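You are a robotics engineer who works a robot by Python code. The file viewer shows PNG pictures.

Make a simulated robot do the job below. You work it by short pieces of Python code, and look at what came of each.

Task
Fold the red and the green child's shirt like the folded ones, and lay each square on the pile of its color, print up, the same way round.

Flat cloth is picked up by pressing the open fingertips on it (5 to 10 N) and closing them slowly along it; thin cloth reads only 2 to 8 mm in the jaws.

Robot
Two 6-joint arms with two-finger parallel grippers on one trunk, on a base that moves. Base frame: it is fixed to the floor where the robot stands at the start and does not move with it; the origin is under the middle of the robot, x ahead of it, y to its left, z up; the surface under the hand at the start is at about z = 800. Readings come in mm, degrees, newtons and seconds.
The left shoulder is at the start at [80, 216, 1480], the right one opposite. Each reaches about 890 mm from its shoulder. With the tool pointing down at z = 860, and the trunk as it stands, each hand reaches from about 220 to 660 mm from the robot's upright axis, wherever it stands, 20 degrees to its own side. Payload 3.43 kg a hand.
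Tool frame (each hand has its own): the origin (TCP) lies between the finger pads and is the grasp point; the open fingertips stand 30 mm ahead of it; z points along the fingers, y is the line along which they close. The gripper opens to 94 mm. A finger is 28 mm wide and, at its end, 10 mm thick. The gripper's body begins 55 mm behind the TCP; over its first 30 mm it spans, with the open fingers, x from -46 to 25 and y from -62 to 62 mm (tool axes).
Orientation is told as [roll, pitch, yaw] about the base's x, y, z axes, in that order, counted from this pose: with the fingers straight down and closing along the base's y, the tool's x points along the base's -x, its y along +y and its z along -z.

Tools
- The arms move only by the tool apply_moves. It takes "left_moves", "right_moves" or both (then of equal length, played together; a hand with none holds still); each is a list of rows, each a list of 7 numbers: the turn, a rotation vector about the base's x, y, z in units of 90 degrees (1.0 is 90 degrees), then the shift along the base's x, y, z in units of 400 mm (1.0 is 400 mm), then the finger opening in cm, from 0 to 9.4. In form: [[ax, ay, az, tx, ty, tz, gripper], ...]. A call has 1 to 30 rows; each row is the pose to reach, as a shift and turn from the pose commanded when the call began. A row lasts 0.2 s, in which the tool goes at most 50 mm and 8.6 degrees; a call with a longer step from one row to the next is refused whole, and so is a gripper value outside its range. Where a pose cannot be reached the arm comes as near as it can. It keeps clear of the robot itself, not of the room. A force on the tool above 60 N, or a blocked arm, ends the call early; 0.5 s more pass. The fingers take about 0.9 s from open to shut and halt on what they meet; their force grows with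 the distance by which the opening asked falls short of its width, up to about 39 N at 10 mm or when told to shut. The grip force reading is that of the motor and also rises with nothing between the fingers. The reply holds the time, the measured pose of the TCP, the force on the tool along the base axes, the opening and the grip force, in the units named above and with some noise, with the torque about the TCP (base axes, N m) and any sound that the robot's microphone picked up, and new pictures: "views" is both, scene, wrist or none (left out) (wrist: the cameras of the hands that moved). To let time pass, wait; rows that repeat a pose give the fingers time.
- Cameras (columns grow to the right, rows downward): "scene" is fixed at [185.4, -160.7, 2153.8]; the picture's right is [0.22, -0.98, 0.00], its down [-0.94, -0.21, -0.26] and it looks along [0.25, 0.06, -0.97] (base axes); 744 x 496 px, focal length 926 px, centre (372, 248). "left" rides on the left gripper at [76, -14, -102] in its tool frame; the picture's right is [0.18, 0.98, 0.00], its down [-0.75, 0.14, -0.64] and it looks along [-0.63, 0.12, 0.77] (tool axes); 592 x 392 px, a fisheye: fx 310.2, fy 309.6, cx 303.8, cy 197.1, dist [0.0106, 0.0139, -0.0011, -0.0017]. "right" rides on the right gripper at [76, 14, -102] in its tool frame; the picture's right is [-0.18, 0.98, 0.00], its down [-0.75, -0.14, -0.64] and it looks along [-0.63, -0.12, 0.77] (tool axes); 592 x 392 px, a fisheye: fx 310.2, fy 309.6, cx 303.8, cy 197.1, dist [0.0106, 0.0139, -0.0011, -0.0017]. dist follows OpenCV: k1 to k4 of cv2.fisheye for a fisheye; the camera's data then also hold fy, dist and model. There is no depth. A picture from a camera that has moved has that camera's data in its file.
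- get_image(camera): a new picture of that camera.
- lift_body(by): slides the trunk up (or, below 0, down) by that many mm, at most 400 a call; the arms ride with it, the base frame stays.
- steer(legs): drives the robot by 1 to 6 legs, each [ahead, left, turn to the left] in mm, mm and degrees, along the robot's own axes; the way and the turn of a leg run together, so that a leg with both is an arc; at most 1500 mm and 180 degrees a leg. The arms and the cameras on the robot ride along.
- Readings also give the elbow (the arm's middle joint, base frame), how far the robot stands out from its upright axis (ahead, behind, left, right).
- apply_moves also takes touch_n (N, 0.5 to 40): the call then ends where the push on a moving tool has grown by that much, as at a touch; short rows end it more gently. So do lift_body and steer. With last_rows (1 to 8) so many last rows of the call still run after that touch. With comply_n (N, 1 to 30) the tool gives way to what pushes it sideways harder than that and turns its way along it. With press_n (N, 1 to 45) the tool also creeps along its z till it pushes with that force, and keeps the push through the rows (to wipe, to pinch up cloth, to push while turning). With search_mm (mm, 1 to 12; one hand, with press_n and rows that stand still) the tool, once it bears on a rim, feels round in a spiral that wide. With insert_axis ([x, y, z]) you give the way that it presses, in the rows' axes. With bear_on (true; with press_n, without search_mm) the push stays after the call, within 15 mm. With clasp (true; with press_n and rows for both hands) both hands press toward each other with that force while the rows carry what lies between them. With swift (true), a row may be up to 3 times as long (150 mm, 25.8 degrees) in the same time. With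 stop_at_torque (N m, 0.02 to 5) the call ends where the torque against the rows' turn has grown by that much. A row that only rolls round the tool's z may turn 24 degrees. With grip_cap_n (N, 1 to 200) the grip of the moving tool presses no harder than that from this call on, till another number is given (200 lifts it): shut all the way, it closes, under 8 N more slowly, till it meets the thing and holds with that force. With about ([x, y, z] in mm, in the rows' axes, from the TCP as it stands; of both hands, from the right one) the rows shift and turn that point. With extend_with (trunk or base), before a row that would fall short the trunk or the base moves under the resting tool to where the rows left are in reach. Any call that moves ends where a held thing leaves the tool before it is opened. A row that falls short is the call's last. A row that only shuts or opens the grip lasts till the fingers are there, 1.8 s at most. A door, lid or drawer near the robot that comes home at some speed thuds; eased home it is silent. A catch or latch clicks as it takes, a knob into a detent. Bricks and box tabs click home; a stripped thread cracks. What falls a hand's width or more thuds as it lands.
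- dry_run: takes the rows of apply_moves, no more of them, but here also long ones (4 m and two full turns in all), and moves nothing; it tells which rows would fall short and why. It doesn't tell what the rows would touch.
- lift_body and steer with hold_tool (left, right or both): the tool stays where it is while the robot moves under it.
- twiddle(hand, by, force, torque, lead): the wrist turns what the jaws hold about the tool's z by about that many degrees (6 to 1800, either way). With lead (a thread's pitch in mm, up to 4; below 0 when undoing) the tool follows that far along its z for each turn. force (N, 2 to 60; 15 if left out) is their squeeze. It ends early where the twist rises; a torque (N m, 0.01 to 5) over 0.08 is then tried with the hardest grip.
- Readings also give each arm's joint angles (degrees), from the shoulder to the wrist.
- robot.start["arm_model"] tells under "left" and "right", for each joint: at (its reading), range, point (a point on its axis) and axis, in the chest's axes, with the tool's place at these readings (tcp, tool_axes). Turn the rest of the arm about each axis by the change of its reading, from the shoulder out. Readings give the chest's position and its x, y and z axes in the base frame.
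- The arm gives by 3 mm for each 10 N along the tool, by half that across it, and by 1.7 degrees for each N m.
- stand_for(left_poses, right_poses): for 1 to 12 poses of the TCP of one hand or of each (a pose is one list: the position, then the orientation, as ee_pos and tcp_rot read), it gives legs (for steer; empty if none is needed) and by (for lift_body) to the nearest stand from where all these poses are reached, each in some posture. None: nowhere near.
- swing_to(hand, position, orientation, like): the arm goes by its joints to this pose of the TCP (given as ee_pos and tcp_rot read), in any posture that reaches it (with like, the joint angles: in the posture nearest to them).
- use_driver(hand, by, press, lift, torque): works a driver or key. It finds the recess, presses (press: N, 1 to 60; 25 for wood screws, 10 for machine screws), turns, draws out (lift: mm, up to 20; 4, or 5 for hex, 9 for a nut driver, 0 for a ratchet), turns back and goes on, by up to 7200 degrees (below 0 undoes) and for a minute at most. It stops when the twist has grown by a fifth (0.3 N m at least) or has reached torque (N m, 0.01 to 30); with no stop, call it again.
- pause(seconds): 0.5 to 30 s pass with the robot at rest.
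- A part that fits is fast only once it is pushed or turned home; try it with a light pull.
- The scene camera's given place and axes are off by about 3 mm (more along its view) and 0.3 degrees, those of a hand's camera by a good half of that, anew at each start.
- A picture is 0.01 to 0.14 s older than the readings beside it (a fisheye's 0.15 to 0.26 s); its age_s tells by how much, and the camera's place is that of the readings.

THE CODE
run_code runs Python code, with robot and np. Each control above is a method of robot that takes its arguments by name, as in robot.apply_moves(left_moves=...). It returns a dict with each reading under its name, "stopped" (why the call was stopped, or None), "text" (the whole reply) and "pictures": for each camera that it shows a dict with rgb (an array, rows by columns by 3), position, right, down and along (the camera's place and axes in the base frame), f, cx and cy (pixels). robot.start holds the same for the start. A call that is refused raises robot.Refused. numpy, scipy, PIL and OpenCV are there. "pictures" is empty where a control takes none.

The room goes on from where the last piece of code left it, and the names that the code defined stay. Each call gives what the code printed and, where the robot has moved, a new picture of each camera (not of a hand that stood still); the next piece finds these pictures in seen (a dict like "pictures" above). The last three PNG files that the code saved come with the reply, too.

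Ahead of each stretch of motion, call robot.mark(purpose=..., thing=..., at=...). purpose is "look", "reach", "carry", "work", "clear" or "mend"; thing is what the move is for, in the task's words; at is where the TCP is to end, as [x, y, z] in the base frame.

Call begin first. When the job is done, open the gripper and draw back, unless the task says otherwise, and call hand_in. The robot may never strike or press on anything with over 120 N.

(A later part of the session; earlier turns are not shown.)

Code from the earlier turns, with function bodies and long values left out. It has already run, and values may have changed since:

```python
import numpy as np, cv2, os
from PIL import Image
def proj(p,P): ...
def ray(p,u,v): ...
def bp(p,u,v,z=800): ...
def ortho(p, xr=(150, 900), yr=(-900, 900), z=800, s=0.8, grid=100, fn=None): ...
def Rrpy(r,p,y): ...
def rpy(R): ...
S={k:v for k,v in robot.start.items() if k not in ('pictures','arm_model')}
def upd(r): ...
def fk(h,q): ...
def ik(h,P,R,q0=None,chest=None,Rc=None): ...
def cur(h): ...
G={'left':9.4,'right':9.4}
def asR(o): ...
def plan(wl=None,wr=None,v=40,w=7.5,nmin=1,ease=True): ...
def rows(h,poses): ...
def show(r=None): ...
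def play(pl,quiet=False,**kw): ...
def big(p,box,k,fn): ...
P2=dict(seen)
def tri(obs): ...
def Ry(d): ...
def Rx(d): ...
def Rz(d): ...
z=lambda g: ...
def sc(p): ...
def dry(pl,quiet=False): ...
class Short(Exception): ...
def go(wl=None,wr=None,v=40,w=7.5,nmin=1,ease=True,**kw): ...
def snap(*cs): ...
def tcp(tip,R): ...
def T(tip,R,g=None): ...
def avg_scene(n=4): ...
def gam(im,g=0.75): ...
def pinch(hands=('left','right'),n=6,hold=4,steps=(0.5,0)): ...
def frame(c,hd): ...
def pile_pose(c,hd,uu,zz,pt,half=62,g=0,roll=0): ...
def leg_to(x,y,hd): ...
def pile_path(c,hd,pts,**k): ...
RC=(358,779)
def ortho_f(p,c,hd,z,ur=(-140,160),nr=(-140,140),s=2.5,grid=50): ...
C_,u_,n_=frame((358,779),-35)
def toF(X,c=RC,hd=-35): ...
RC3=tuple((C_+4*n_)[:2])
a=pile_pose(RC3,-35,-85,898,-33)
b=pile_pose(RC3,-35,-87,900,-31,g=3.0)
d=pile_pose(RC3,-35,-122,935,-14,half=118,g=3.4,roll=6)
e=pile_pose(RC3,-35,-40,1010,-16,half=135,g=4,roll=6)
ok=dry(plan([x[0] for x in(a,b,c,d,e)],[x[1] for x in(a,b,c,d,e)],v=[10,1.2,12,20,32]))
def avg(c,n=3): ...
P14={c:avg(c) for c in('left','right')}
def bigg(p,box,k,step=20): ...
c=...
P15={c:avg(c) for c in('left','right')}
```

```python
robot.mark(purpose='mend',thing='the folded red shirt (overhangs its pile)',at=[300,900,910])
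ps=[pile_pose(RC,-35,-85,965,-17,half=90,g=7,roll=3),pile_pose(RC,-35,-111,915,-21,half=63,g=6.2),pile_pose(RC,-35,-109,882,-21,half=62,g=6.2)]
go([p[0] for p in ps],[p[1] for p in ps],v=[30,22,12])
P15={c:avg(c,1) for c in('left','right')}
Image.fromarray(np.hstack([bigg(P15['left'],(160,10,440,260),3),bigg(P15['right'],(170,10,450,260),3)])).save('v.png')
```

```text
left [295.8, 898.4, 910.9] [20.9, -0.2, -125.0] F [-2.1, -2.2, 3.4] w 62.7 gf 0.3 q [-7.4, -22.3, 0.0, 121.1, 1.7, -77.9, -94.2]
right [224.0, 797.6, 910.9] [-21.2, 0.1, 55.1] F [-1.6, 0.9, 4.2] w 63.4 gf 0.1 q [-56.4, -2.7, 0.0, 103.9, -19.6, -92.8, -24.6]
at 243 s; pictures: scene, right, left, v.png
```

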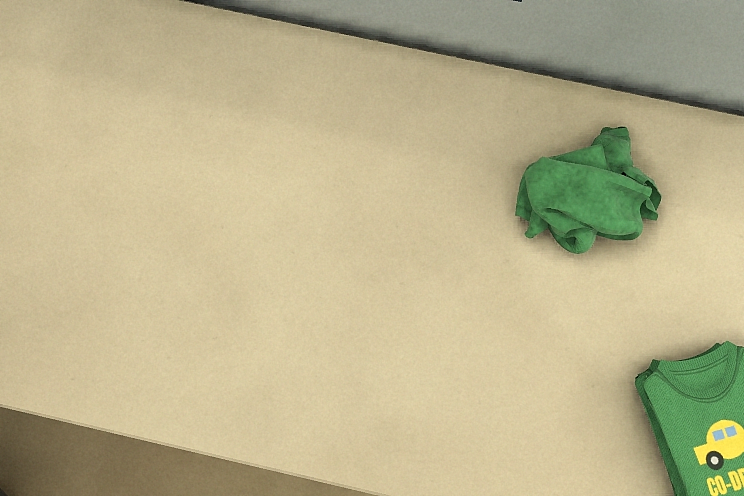

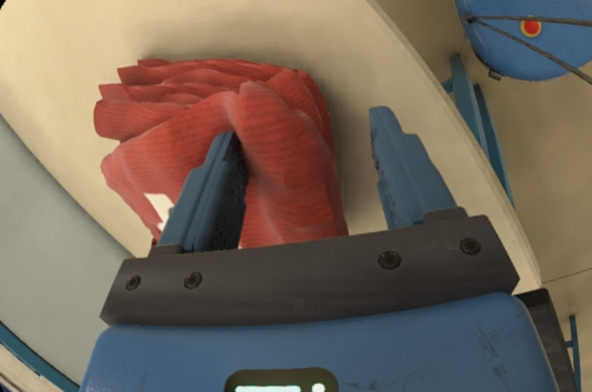

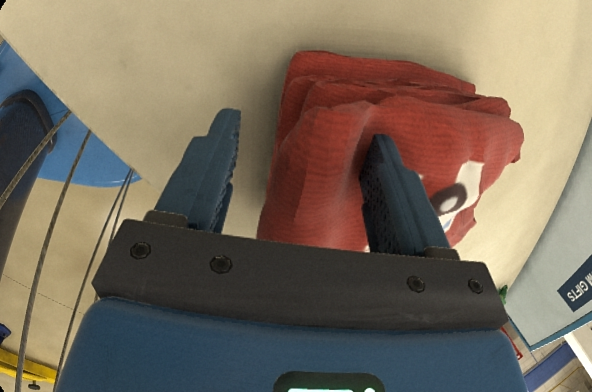

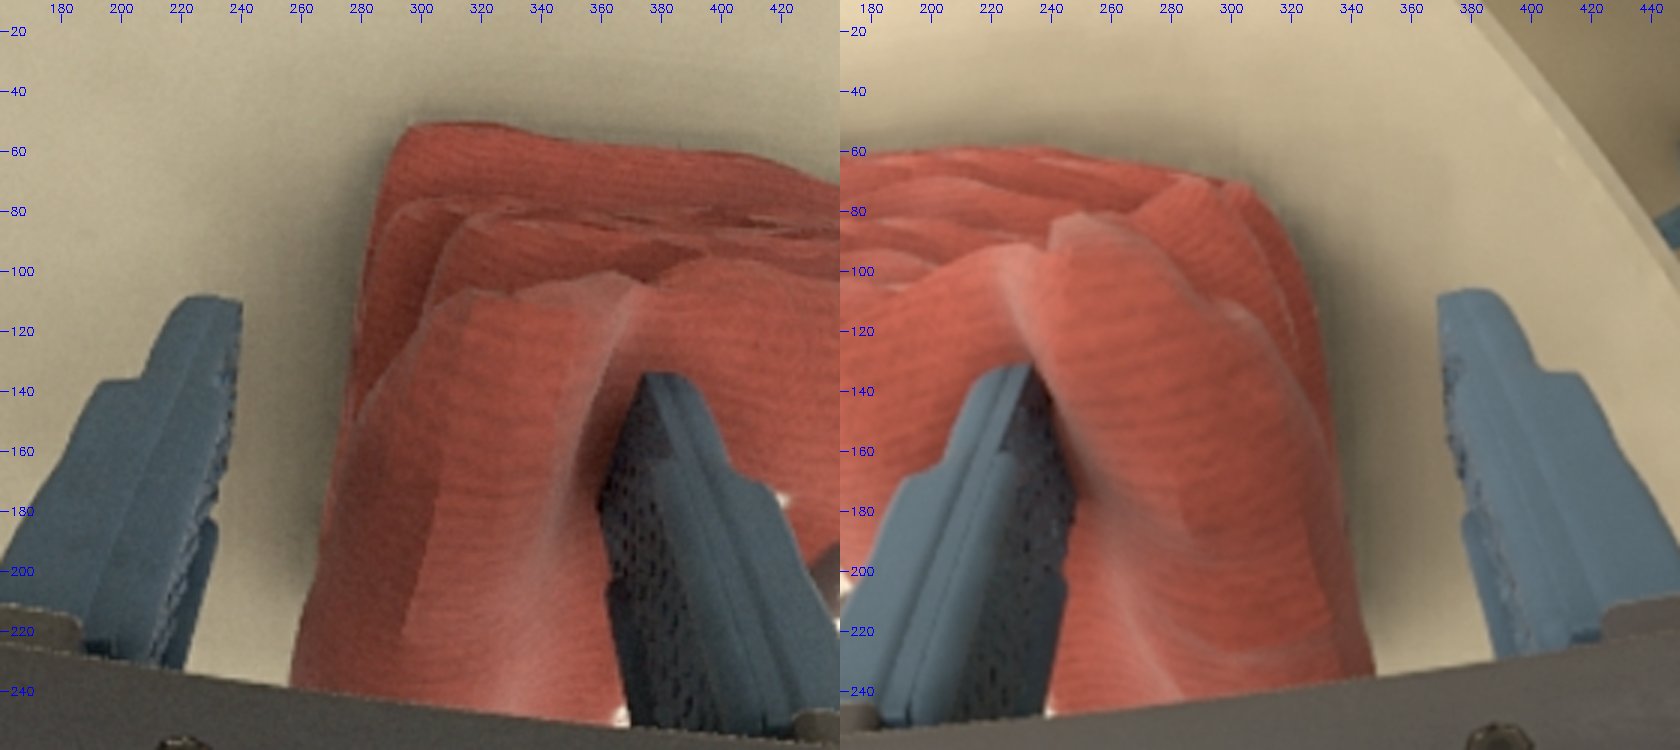

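```python
r=upd(robot.apply_moves(left_moves=[z(0)],right_moves=[z(0)])); G['left']=G['right']=0; show()
P15={c:avg(c,1) for c in('left','right')}
Image.fromarray(np.hstack([bigg(P15['left'],(200,10,540,260),2.6),bigg(P15['right'],(80,10,420,260),2.6)])).save('v.png')
```

```text
left [296.0, 897.4, 915.6] [21.6, -0.3, -124.6] F [-1.3, -1.4, 11.9] w 11.8 gf 38.9 q [-7.5, -22.4, 0.0, 121.7, 1.6, -77.9, -93.5]
right [223.7, 798.2, 914.1] [-21.5, -0.4, 55.2] F [-2.5, 1.3, 11.0] w 12.2 gf 39.5 q [-56.5, -2.8, 0.0, 104.5, -19.7, -92.7, -24.7]
at 247 s; pictures: scene, right, left, v.png
```

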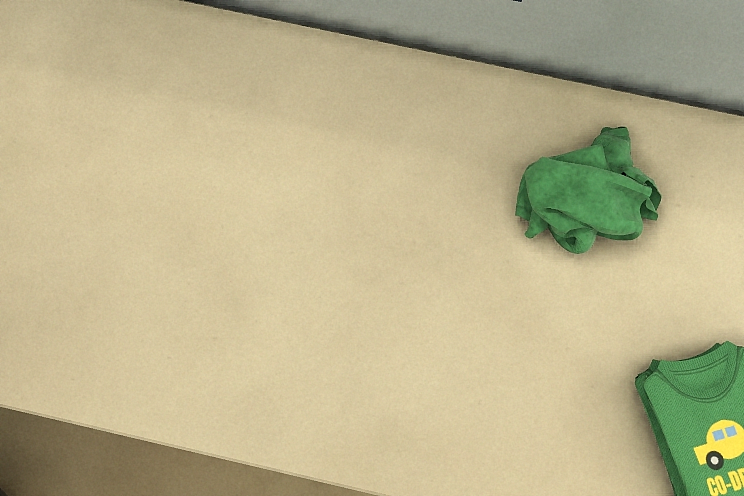

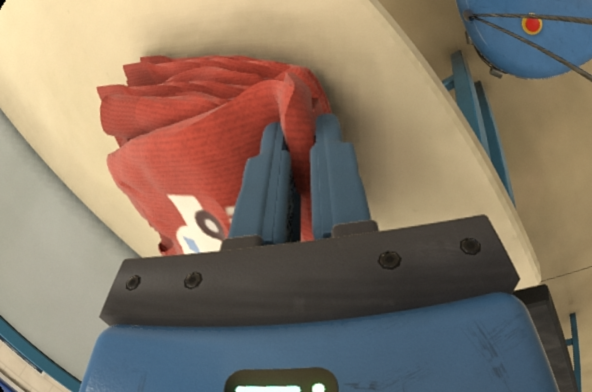

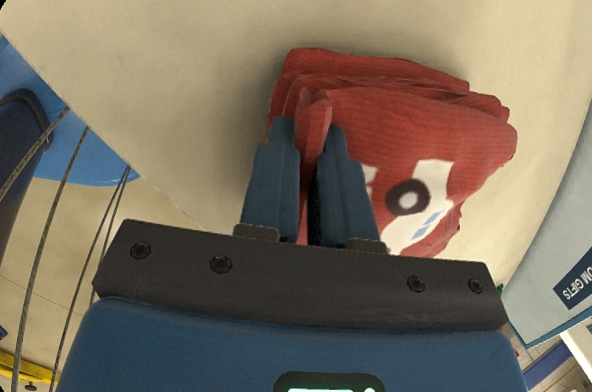

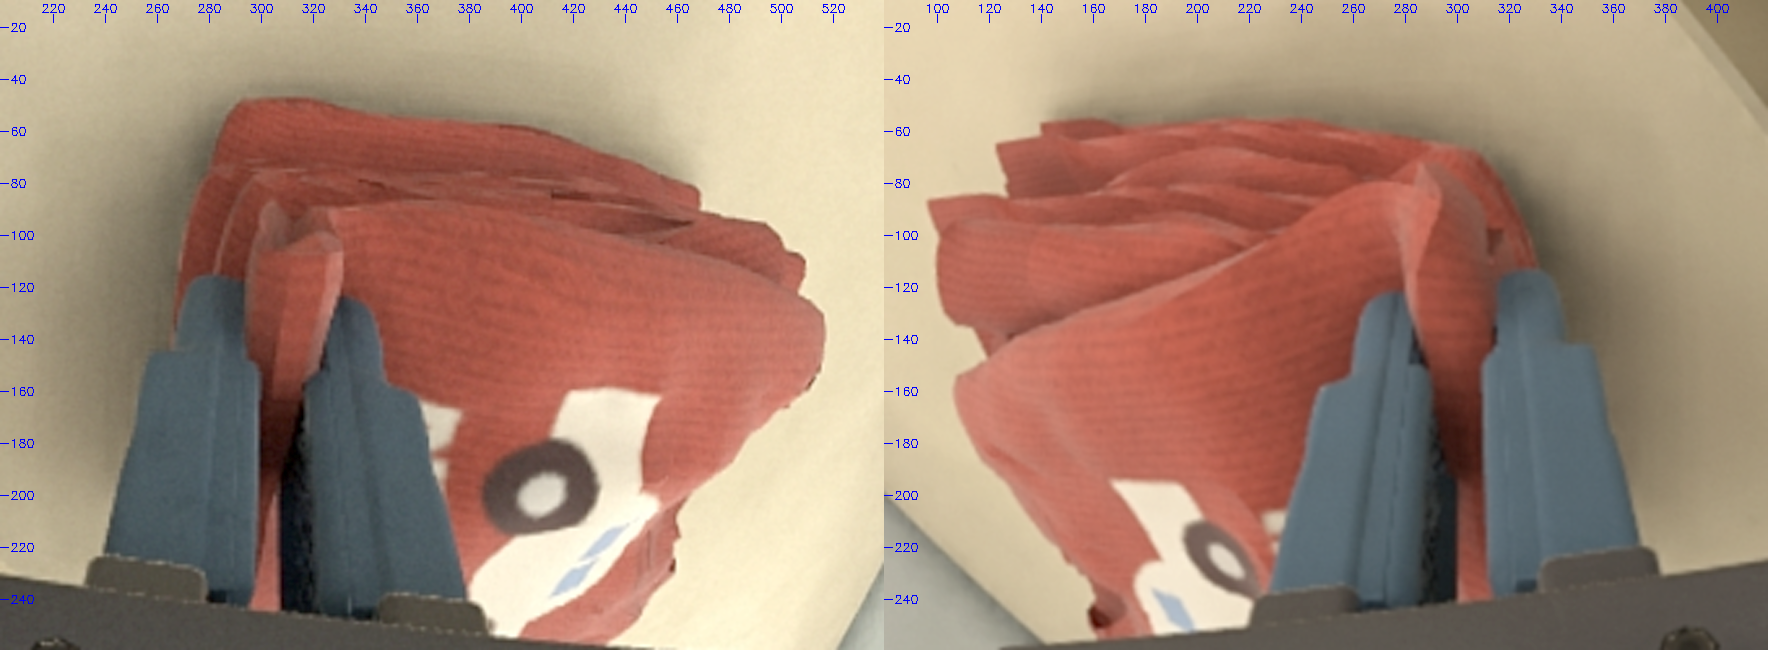

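```python
for zz in(905,915): print(zz,'wheelL',toF(bp(P15['left'],408,198,zz)),'wheelR',toF(bp(P15['right'],209,225,zz)))
robot.mark(purpose='carry',thing='the folded red shirt',at=[335,875,923])
RC3=tuple((C_+4*n_)[:2])
wl,wr=pile_path(RC3,-35,[(-98,915,-23),(-30,1000,-28),(50,1062,-32),(125,1062,-34),(138,1008,-36),(92,978,-37),(30,948,-37),(-22,918,-36),(-57,899,-34)])
go(wl,wr,v=[14,26,26,24,20,20,20,18,14])
P15={c:avg(c,1) for c in('left','right')}
Image.fromarray(np.hstack([bigg(P15['left'],(180,10,520,260),2.6),bigg(P15['right'],(100,10,440,260),2.6)])).save('v.png')
```

```text
905 wheelL [-39.1  33.6 905. ] wheelR [-37.9  -5.9 905. ]
915 wheelL [-52.3  44.1 915. ] wheelR [-51.5 -19.1 915. ]
left [335.3, 875.9, 918.5] [33.4, 0.1, -125.1] F [1.2, -2.0, 2.3] w 10.9 gf 37.2 q [-6.7, -21.6, 0.0, 118.3, 2.9, -63.4, -95.4]
right [265.8, 772.8, 919.9] [-33.6, 0.5, 54.7] F [-0.1, -0.5, 3.6] w 11.5 gf 36.9 q [-55.4, -1.5, 0.0, 100.7, -31.0, -85.8, -24.3]
at 255 s; pictures: scene, right, left, v.png
```

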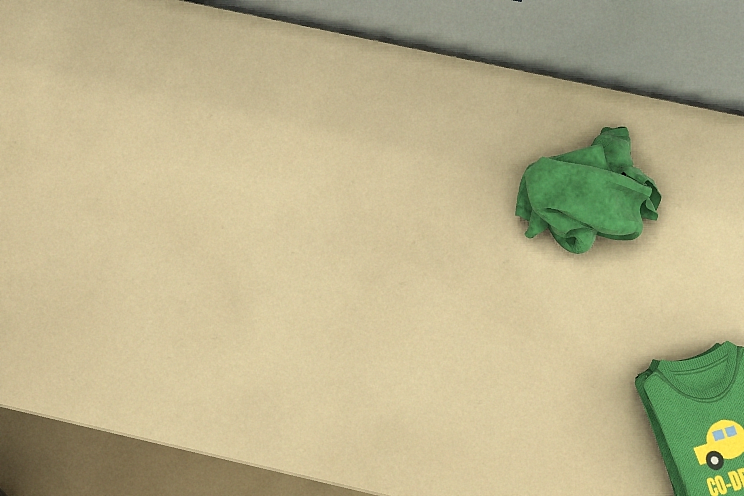

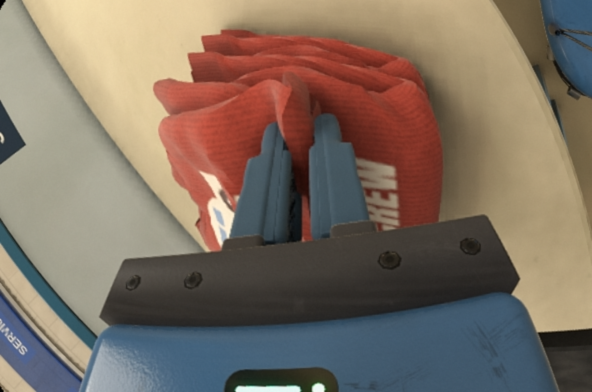

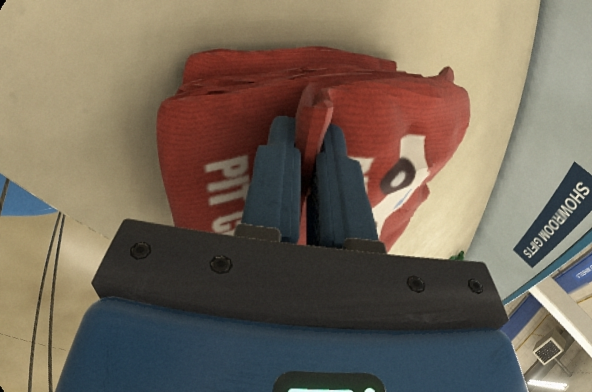

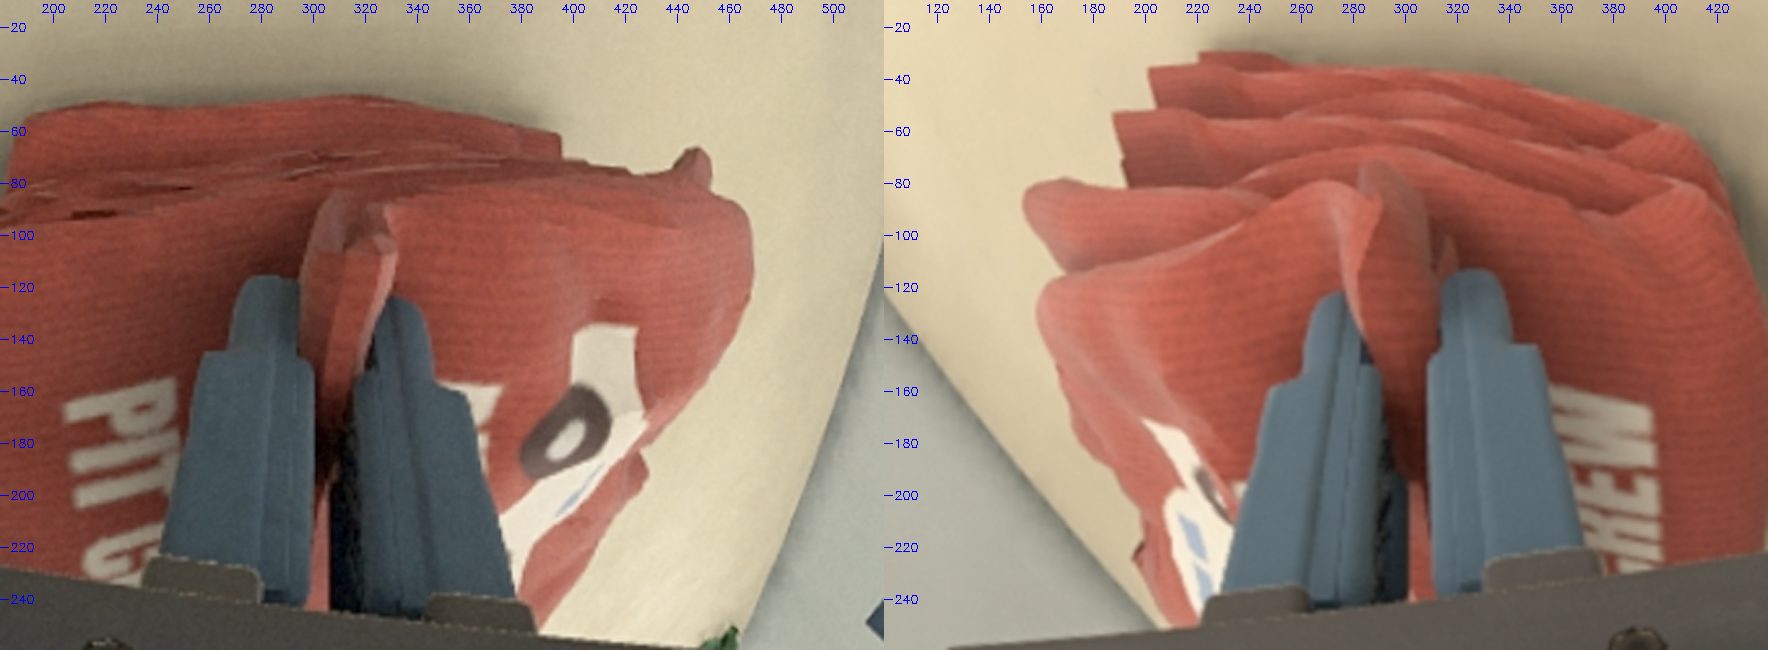

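```python
a=pile_pose(RC3,-35,-67,898,-33)
b=pile_pose(RC3,-35,-68,901,-31,g=3.0)
c=pile_pose(RC3,-35,-92,910,-22,half=85,g=3.0,roll=4)
d=pile_pose(RC3,-35,-104,938,-14,half=118,g=4.5,roll=6)
e=pile_pose(RC3,-35,-55,1010,-16,half=130,g=9.4,roll=6)
go([a[0]],[a[1]],v=7)
robot.mark(purpose='clear',thing='the folded red shirt',at=list(e[0][0].round()))
go([x[0] for x in(b,c,d,e)],[x[1] for x in(b,c,d,e)],v=[1.2,12,20,26])
P16={c:avg(c,2) for c in('left','right')}
Image.fromarray(gam(np.hstack([ortho_f(P16[c],RC,-35,900) for c in('left','right')]))).save('v3.png')
Image.fromarray(np.hstack([bigg(P16['left'],(160,40,420,260),3.4),bigg(P16['right'],(190,40,450,260),3.4)])).save('v.png')
```

```text
left [327.4, 880.9, 923.2] [33.2, 0.1, -125.1] F [-0.1, -2.4, -0.4] w 10.6 gf 36.4 q [-6.6, -22.9, 0.0, 120.1, 2.9, -64.2, -95.5]
right [255.8, 779.3, 922.7] [-32.8, -0.1, 55.2] F [0.0, -0.4, 2.2] w 11.5 gf 37.2 q [-56.7, -2.5, 0.0, 102.5, -30.2, -86.8, -23.9]
left [385.5, 928.0, 1038.9] [15.9, -6.0, -125.2] F [-1.9, -1.6, 0.7] w 93.8 gf 0.0 q [9.6, -1.0, 0.0, 127.3, 12.1, -112.9, -104.4]
right [233.1, 709.4, 1039.4] [-16.0, -6.1, 54.9] F [-2.7, 0.3, 0.1] w 93.8 gf 0.1 q [-36.6, -1.8, 0.0, 128.3, -8.4, -111.1, -45.1]
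at 260 s; pictures: scene, right, left, v3.png, v.png
```

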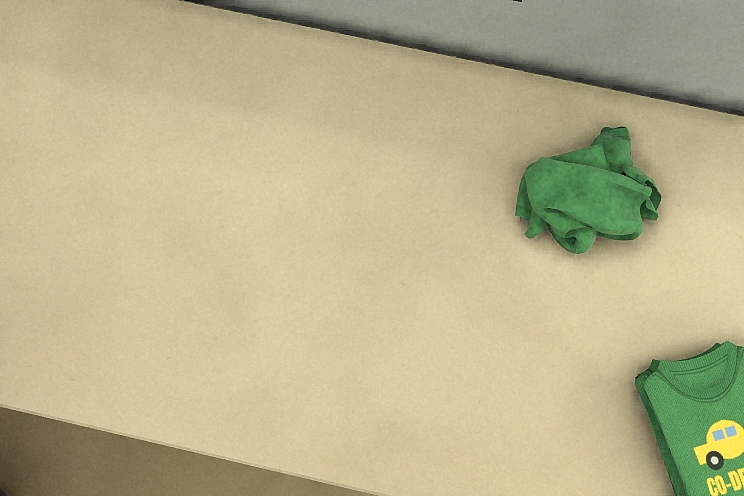

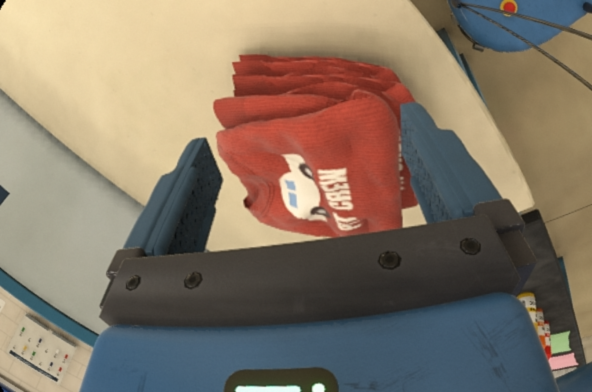

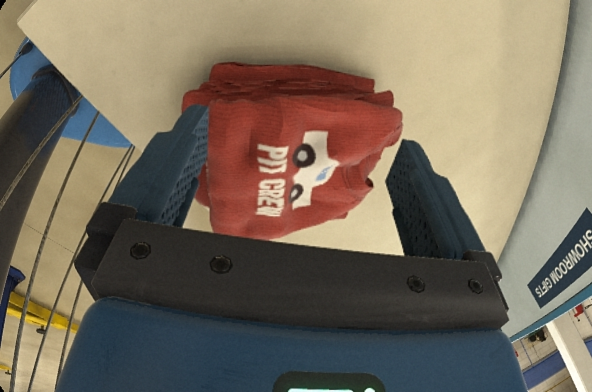

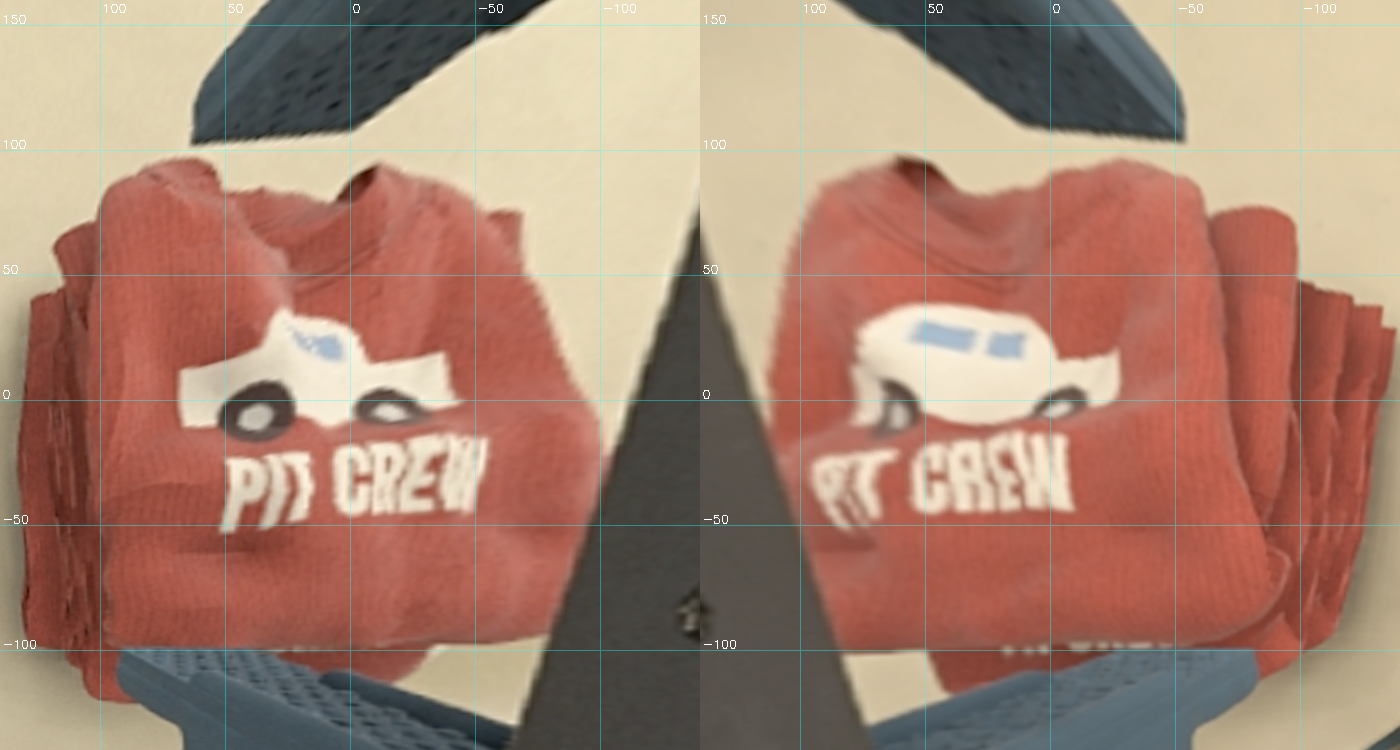

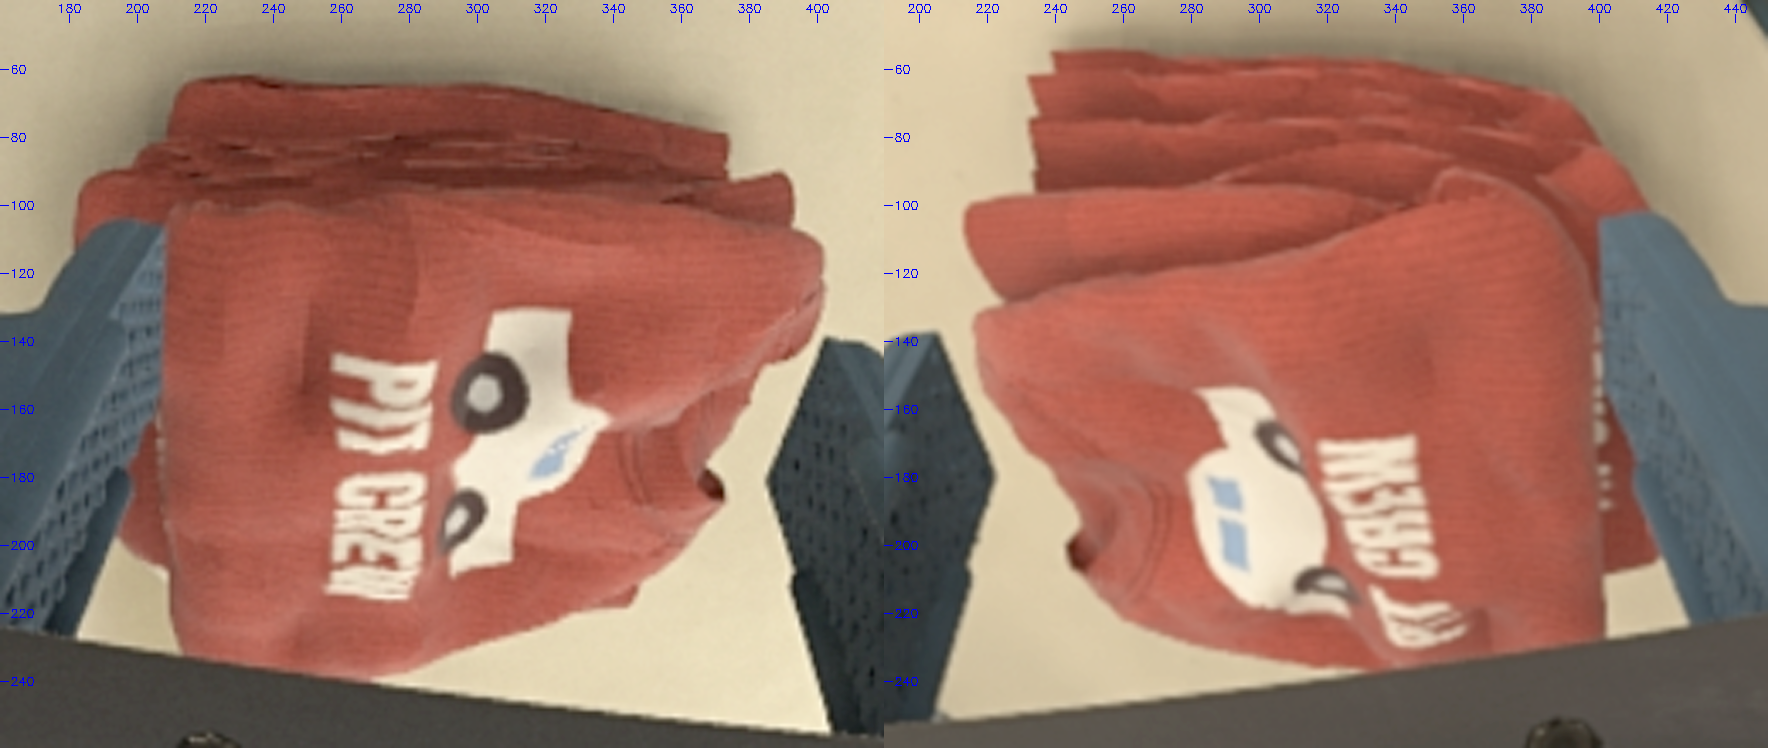

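```python
L,R_=P16['left'],P16['right']
for nm,a,b in [('wheelL',(302,155),(320,211)),('wheelR',(294,192),(308,172)),('W top',(287,215),(317,168)),('W bot',(257,214),(346,168)),('P top',(288,146),(333,219)),('C bot',(258,179),(353,208)),('carL top',(327,131),(296,222)),('collarR',(372,185),(216,133))]:
    X,e=tri([(L,*a),(R_,*b)]); print(nm,toF(X),e)
# dense height map by plane sweep
def sweep(L,R_,c,hd,zs,ur=(-140,130),nr=(-120,130),s=1.0,win=15):
    best=None
    cost=[]
    for zz in zs:
        a=ortho_f(L,c,hd,zz,ur,nr,s,grid=1000).astype(np.float32); b=ortho_f(R_,c,hd,zz,ur,nr,s,grid=1000).astype(np.float32)
        f=lambda im:(im[...,1]+5)/(im[...,0]+5)
        d=np.abs(f(a)-f(b)); cost.append(cv2.GaussianBlur(d,(0,0),win/2.5))
    return np.array(zs)[np.argmin(cost,0)]
Image.fromarray(np.vstack([gam(np.hstack([ortho_f(P16[c],RC,-35,zz,ur=(-140,130),s=1.6) for c in('left','right')])) for zz in(915,930)])).save('v3.png')
```

```text
wheelL [-10.7  47.  910.9] [1. 1.]
wheelR [ -6.8  -8.4 906.2] [0.7 0.7]
W top [-19.1 -26.3 921.3] [3.5 3.5]
W bot [-48.8 -25.8 919.1] [0.8 0.8]
P top [-25.5  58.2 912.1] [2.1 2.1]
C bot [-51.9  27.1 921.2] [0.9 0.9]
carL top [ 17.3  70.3 907.7] [8.5 8.5]
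collarR [115.3 -36.7 870.1] [2.3 2.3]
at 260 s; pictures: v3.png
```

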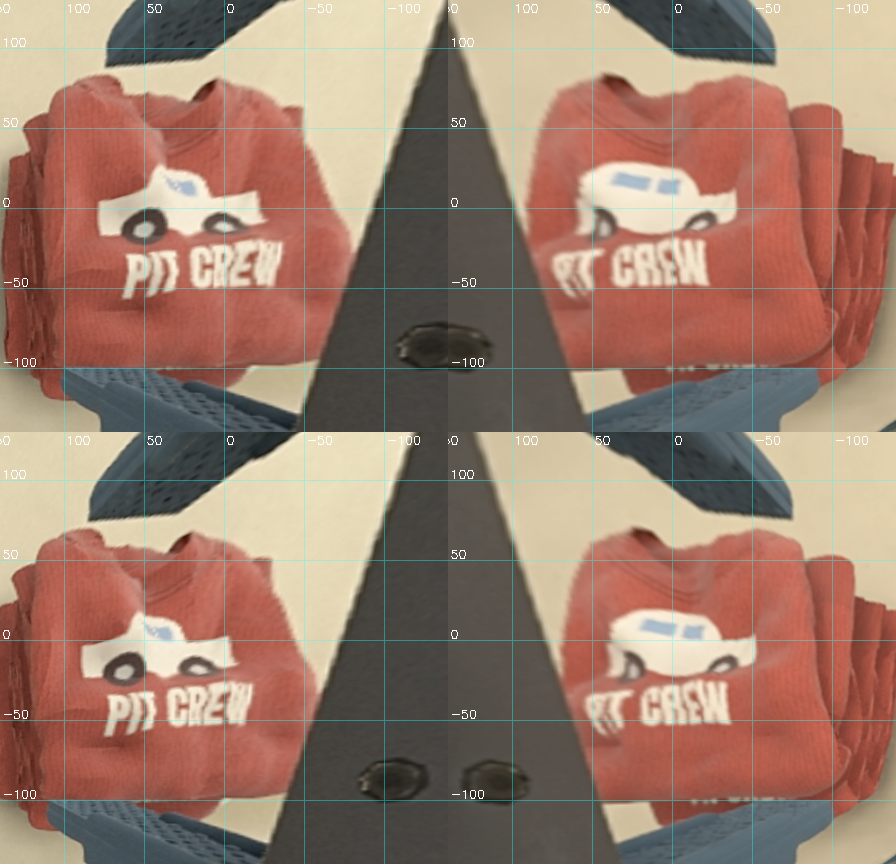

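```python
robot.mark(purpose='mend',thing='the top shirt of the red pile (dragged 20 mm)',at=[290,890,884])
RC4=tuple((C_+8*n_)[:2])
ps=[pile_pose(RC4,-35,-125,960,-8,half=85,g=3,roll=2),pile_pose(RC4,-35,-143,900,-2,half=60,g=0.0),pile_pose(RC4,-35,-141,855,0,half=58,g=0.0),pile_pose(RC4,-35,-128,854,0,half=58,g=0),pile_pose(RC4,-35,-113,854,0,half=58,g=0)]
go([p[0] for p in ps],[p[1] for p in ps],v=[28,22,16,7,5])
P17={c:avg(c,1) for c in('left','right')}
Image.fromarray(np.hstack([bigg(P17['left'],(230,0,570,260),2.6),bigg(P17['right'],(50,0,390,260),2.6)])).save('v.png')
```

```text
left [303.2, 897.6, 883.8] [0.2, 0.2, -124.7] F [-2.6, -0.4, 2.3] w 0.0 gf 30.8 q [-8.1, -9.7, 0.0, 108.5, -0.2, -98.7, -93.1]
right [235.2, 803.3, 883.2] [-0.2, -0.1, 54.8] F [-3.1, 0.4, 1.0] w 0.0 gf 29.9 q [-46.0, 4.5, 0.0, 93.4, -0.1, -97.7, -32.3]
at 264 s; pictures: scene, right, left, v.png
```

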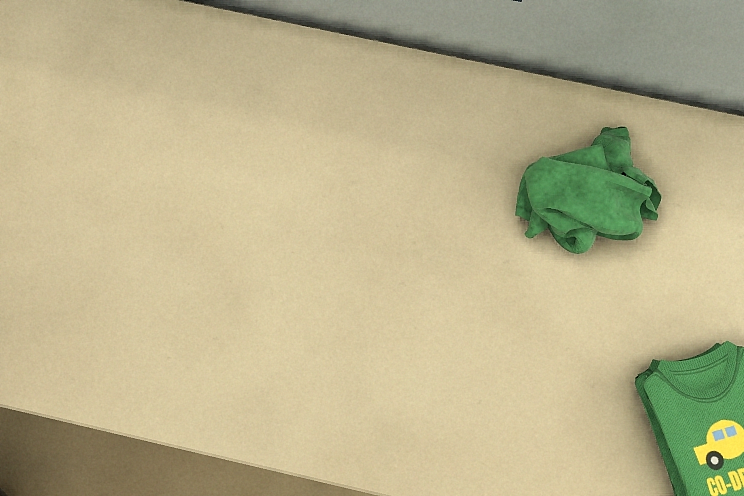

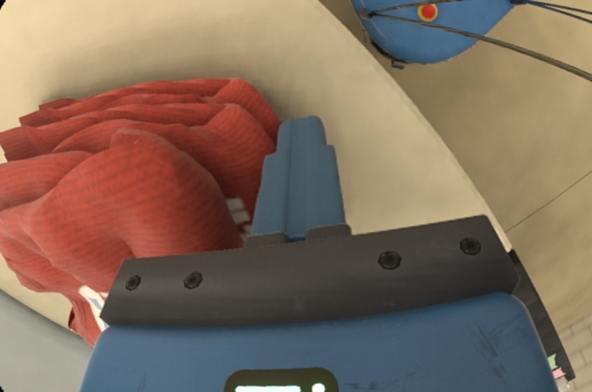

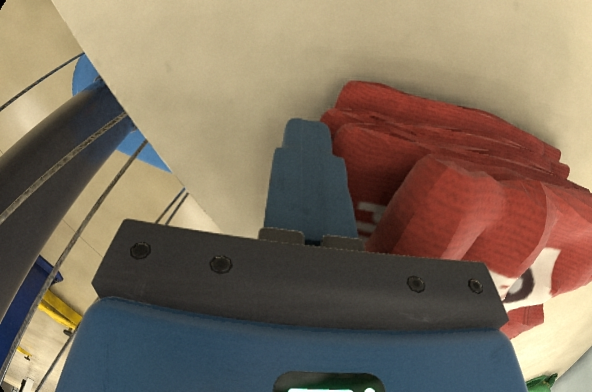

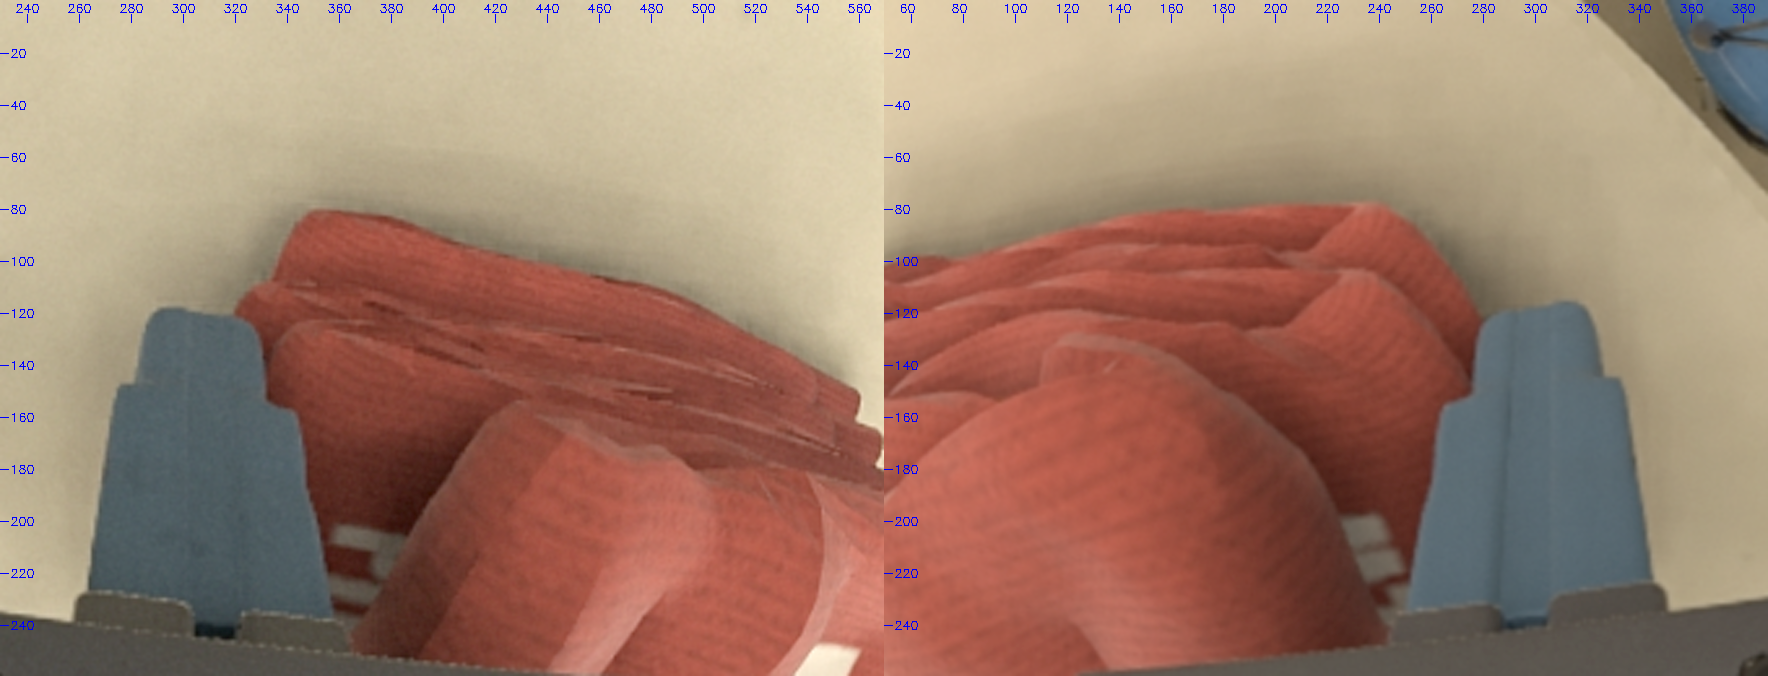

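```python
print(toF(bp(P17['left'],357,203,871)),toF(bp(P17['right'],241,197,871)))
print('orig',toF(bp(P2['left'],346,148,871)),toF(bp(P2['left'],404,79,871)),toF(bp(P2['left'],360,155,871)))
for zz in(890,900,910,920): print(zz,toF(bp(P17['left'],390,205,zz)),toF(bp(P17['right'],228,200,zz)))
print(toF(P17['left']['position']))
```

```text
[-83.2  49.4 871. ] [-81.9 -36.4 871. ]
orig [-57.   51.3 871. ] [-80.3 -36.3 871. ] [-74.1  54.4 871. ]
890 [-76.3  66.2 890. ] [-83.9 -50.6 890. ]
900 [-81.8  74.1 900. ] [-88.8 -58.4 900. ]
910 [-87.2  82.  910. ] [-93.6 -66.2 910. ]
920 [-92.6  89.9 920. ] [-98.5 -74.  920. ]
[-128.2  141.7  985.7]
at 264 s; pictures: none, as the robot has not moved
```

```python
robot.mark(purpose='mend',thing='the folded red shirt (centre it on the pile)',at=[325,872,921])
ps=[pile_pose(RC4,-35,-122,868,-2,half=58,g=0.5),pile_pose(RC4,-35,-118,935,-10,half=60,g=4),pile_pose(RC4,-35,-76,938,-20,half=62,g=5.6),pile_pose(RC4,-35,-69,894,-20,half=62,g=5.6)]
go([p[0] for p in ps],[p[1] for p in ps],v=[14,24,22,14])
r=upd(robot.apply_moves(left_moves=[z(0)],right_moves=[z(0)])); G['left']=G['right']=0; show()
P17={c:avg(c,1) for c in('left','right')}
Image.fromarray(np.hstack([bigg(P17['left'],(180,10,520,260),2.6),bigg(P17['right'],(100,10,440,260),2.6)])).save('v.png')
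```

```text
left [333.0, 881.6, 921.4] [19.8, 0.0, -125.2] F [-1.4, -1.4, 1.0] w 56.0 gf 0.1 q [-6.5, -15.0, 0.0, 117.7, 1.8, -83.1, -95.1]
right [262.4, 780.1, 922.3] [-20.0, 0.3, 55.2] F [-2.7, 1.6, 3.9] w 56.3 gf 0.2 q [-50.3, 1.7, 0.0, 101.4, -17.7, -93.4, -31.0]
left [333.8, 880.7, 923.5] [20.1, 0.0, -125.2] F [0.2, -2.5, 4.5] w 8.3 gf 38.8 q [-6.5, -15.0, 0.0, 118.0, 1.9, -83.0, -95.1]
right [262.8, 780.0, 924.2] [-20.2, 0.2, 55.1] F [-1.9, 0.6, 4.0] w 9.0 gf 39.2 q [-50.3, 1.7, 0.0, 101.7, -17.8, -93.5, -31.0]
at 269 s; pictures: scene, right, left, v.png
```

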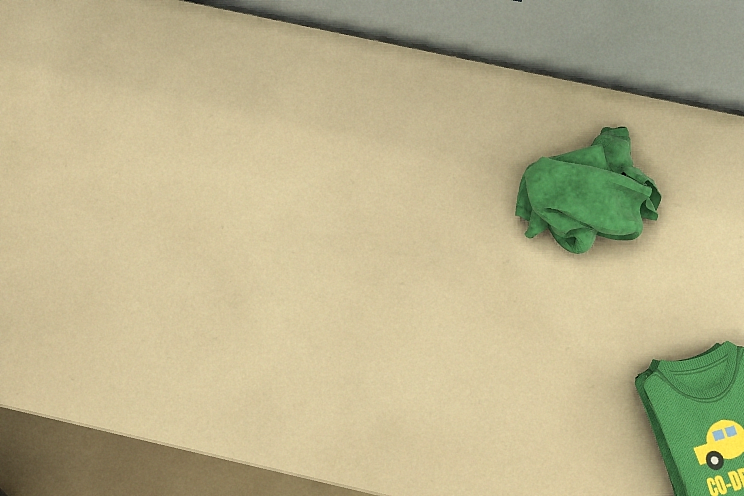

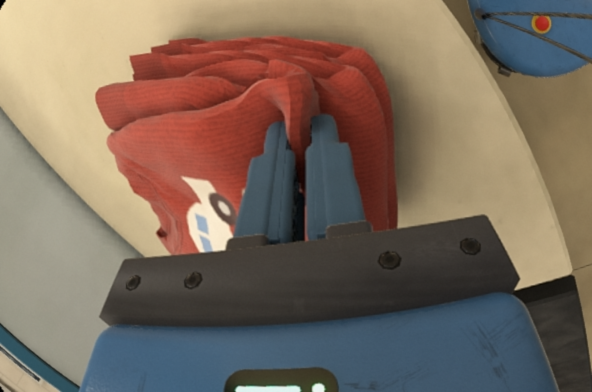

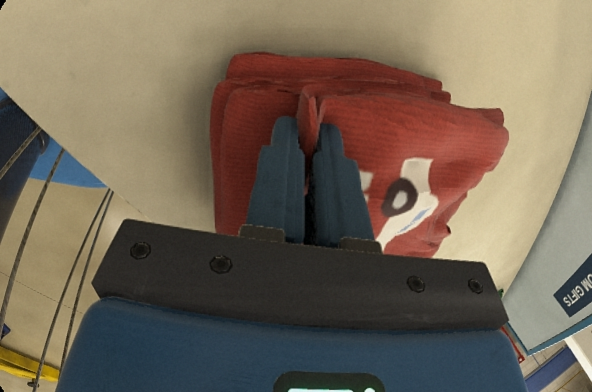

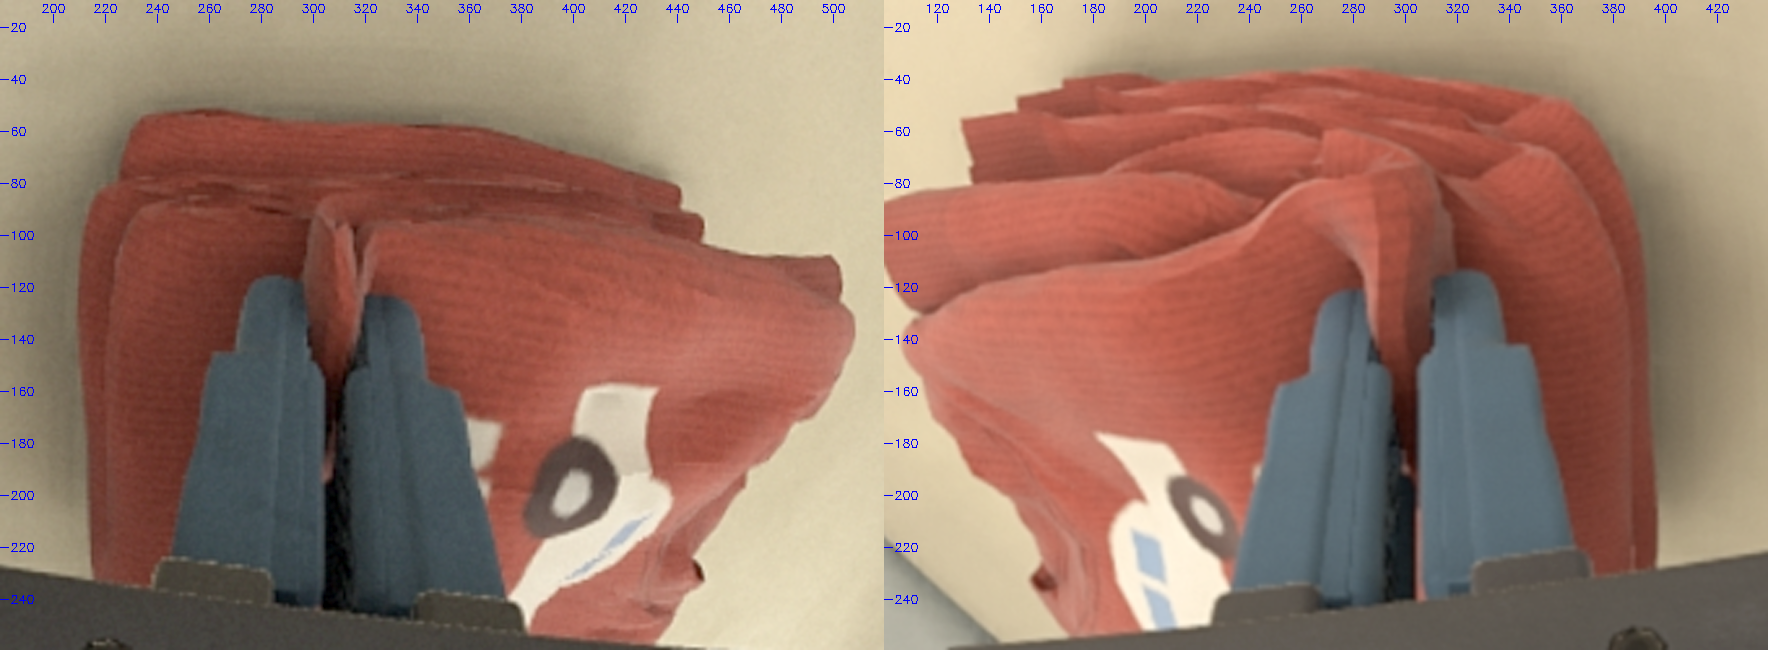

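```python
for zz in(905,915): print(zz,'wheelL',toF(bp(P17['left'],400,199,zz)),'wheelR',toF(bp(P17['right'],224,208,zz)))
RC5=tuple((C_+6*n_)[:2])
a0=pile_pose(RC5,-35,-71,901,-24); a=pile_pose(RC5,-35,-82,896,-32)
b=pile_pose(RC5,-35,-83,896,-30,g=2.6)
c=pile_pose(RC5,-35,-112,897,-20,half=70,g=2.8,roll=4)
d=pile_pose(RC5,-35,-128,925,-12,half=112,g=4.5,roll=6)
e=pile_pose(RC5,-35,-62,1010,-16,half=130,g=9.4,roll=6)
assert dry(plan([x[0] for x in(a0,a,b,c,d,e)],[x[1] for x in(a0,a,b,c,d,e)],v=[7,7,1.2,10,20,26]))
go([a0[0],a[0]],[a0[1],a[1]],v=7)
robot.mark(purpose='clear',thing='the folded red shirt',at=list(e[0][0].round()))
go([x[0] for x in(b,c,d,e)],[x[1] for x in(b,c,d,e)],v=[0.6,10,20,26])
P18={c:avg(c,2) for c in('left','right')}
Image.fromarray(gam(np.hstack([ortho_f(P18[c],RC,-35,900) for c in('left','right')]))).save('v3.png')
Image.fromarray(np.hstack([bigg(P18['left'],(160,40,420,260),3.4),bigg(P18['right'],(190,40,450,260),3.4)])).save('v.png')
```

```text
905 wheelL [  1.4  35.  905. ] wheelR [ -8.3  -8.9 905. ]
915 wheelL [-10.4  45.2 915. ] wheelR [-19.1 -19.7 915. ]
15 rows; every row is in reach
left [316.8, 891.1, 920.8] [31.6, -0.1, -125.0] F [-0.5, -4.2, 3.6] w 8.0 gf 39.1 q [-5.5, -24.5, 0.0, 121.2, 3.5, -65.3, -96.5]
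right [245.7, 788.9, 920.0] [-31.5, 0.1, 55.1] F [-0.2, -0.2, 5.0] w 8.6 gf 39.1 q [-58.4, -2.6, 0.0, 102.5, -29.4, -88.4, -22.4]
left [379.6, 933.6, 1038.0] [16.1, -6.0, -125.0] F [-1.5, -2.1, 0.5] w 93.8 gf 0.0 q [10.4, -2.1, 0.0, 128.2, 12.3, -112.7, -104.9]
right [227.3, 715.6, 1038.5] [-16.3, -6.1, 55.0] F [-1.8, 1.8, -0.4] w 94.1 gf 0.0 q [-38.1, -2.5, 0.0, 128.7, -9.1, -110.7, -43.9]
at 278 s; pictures: scene, right, left, v3.png, v.png
```

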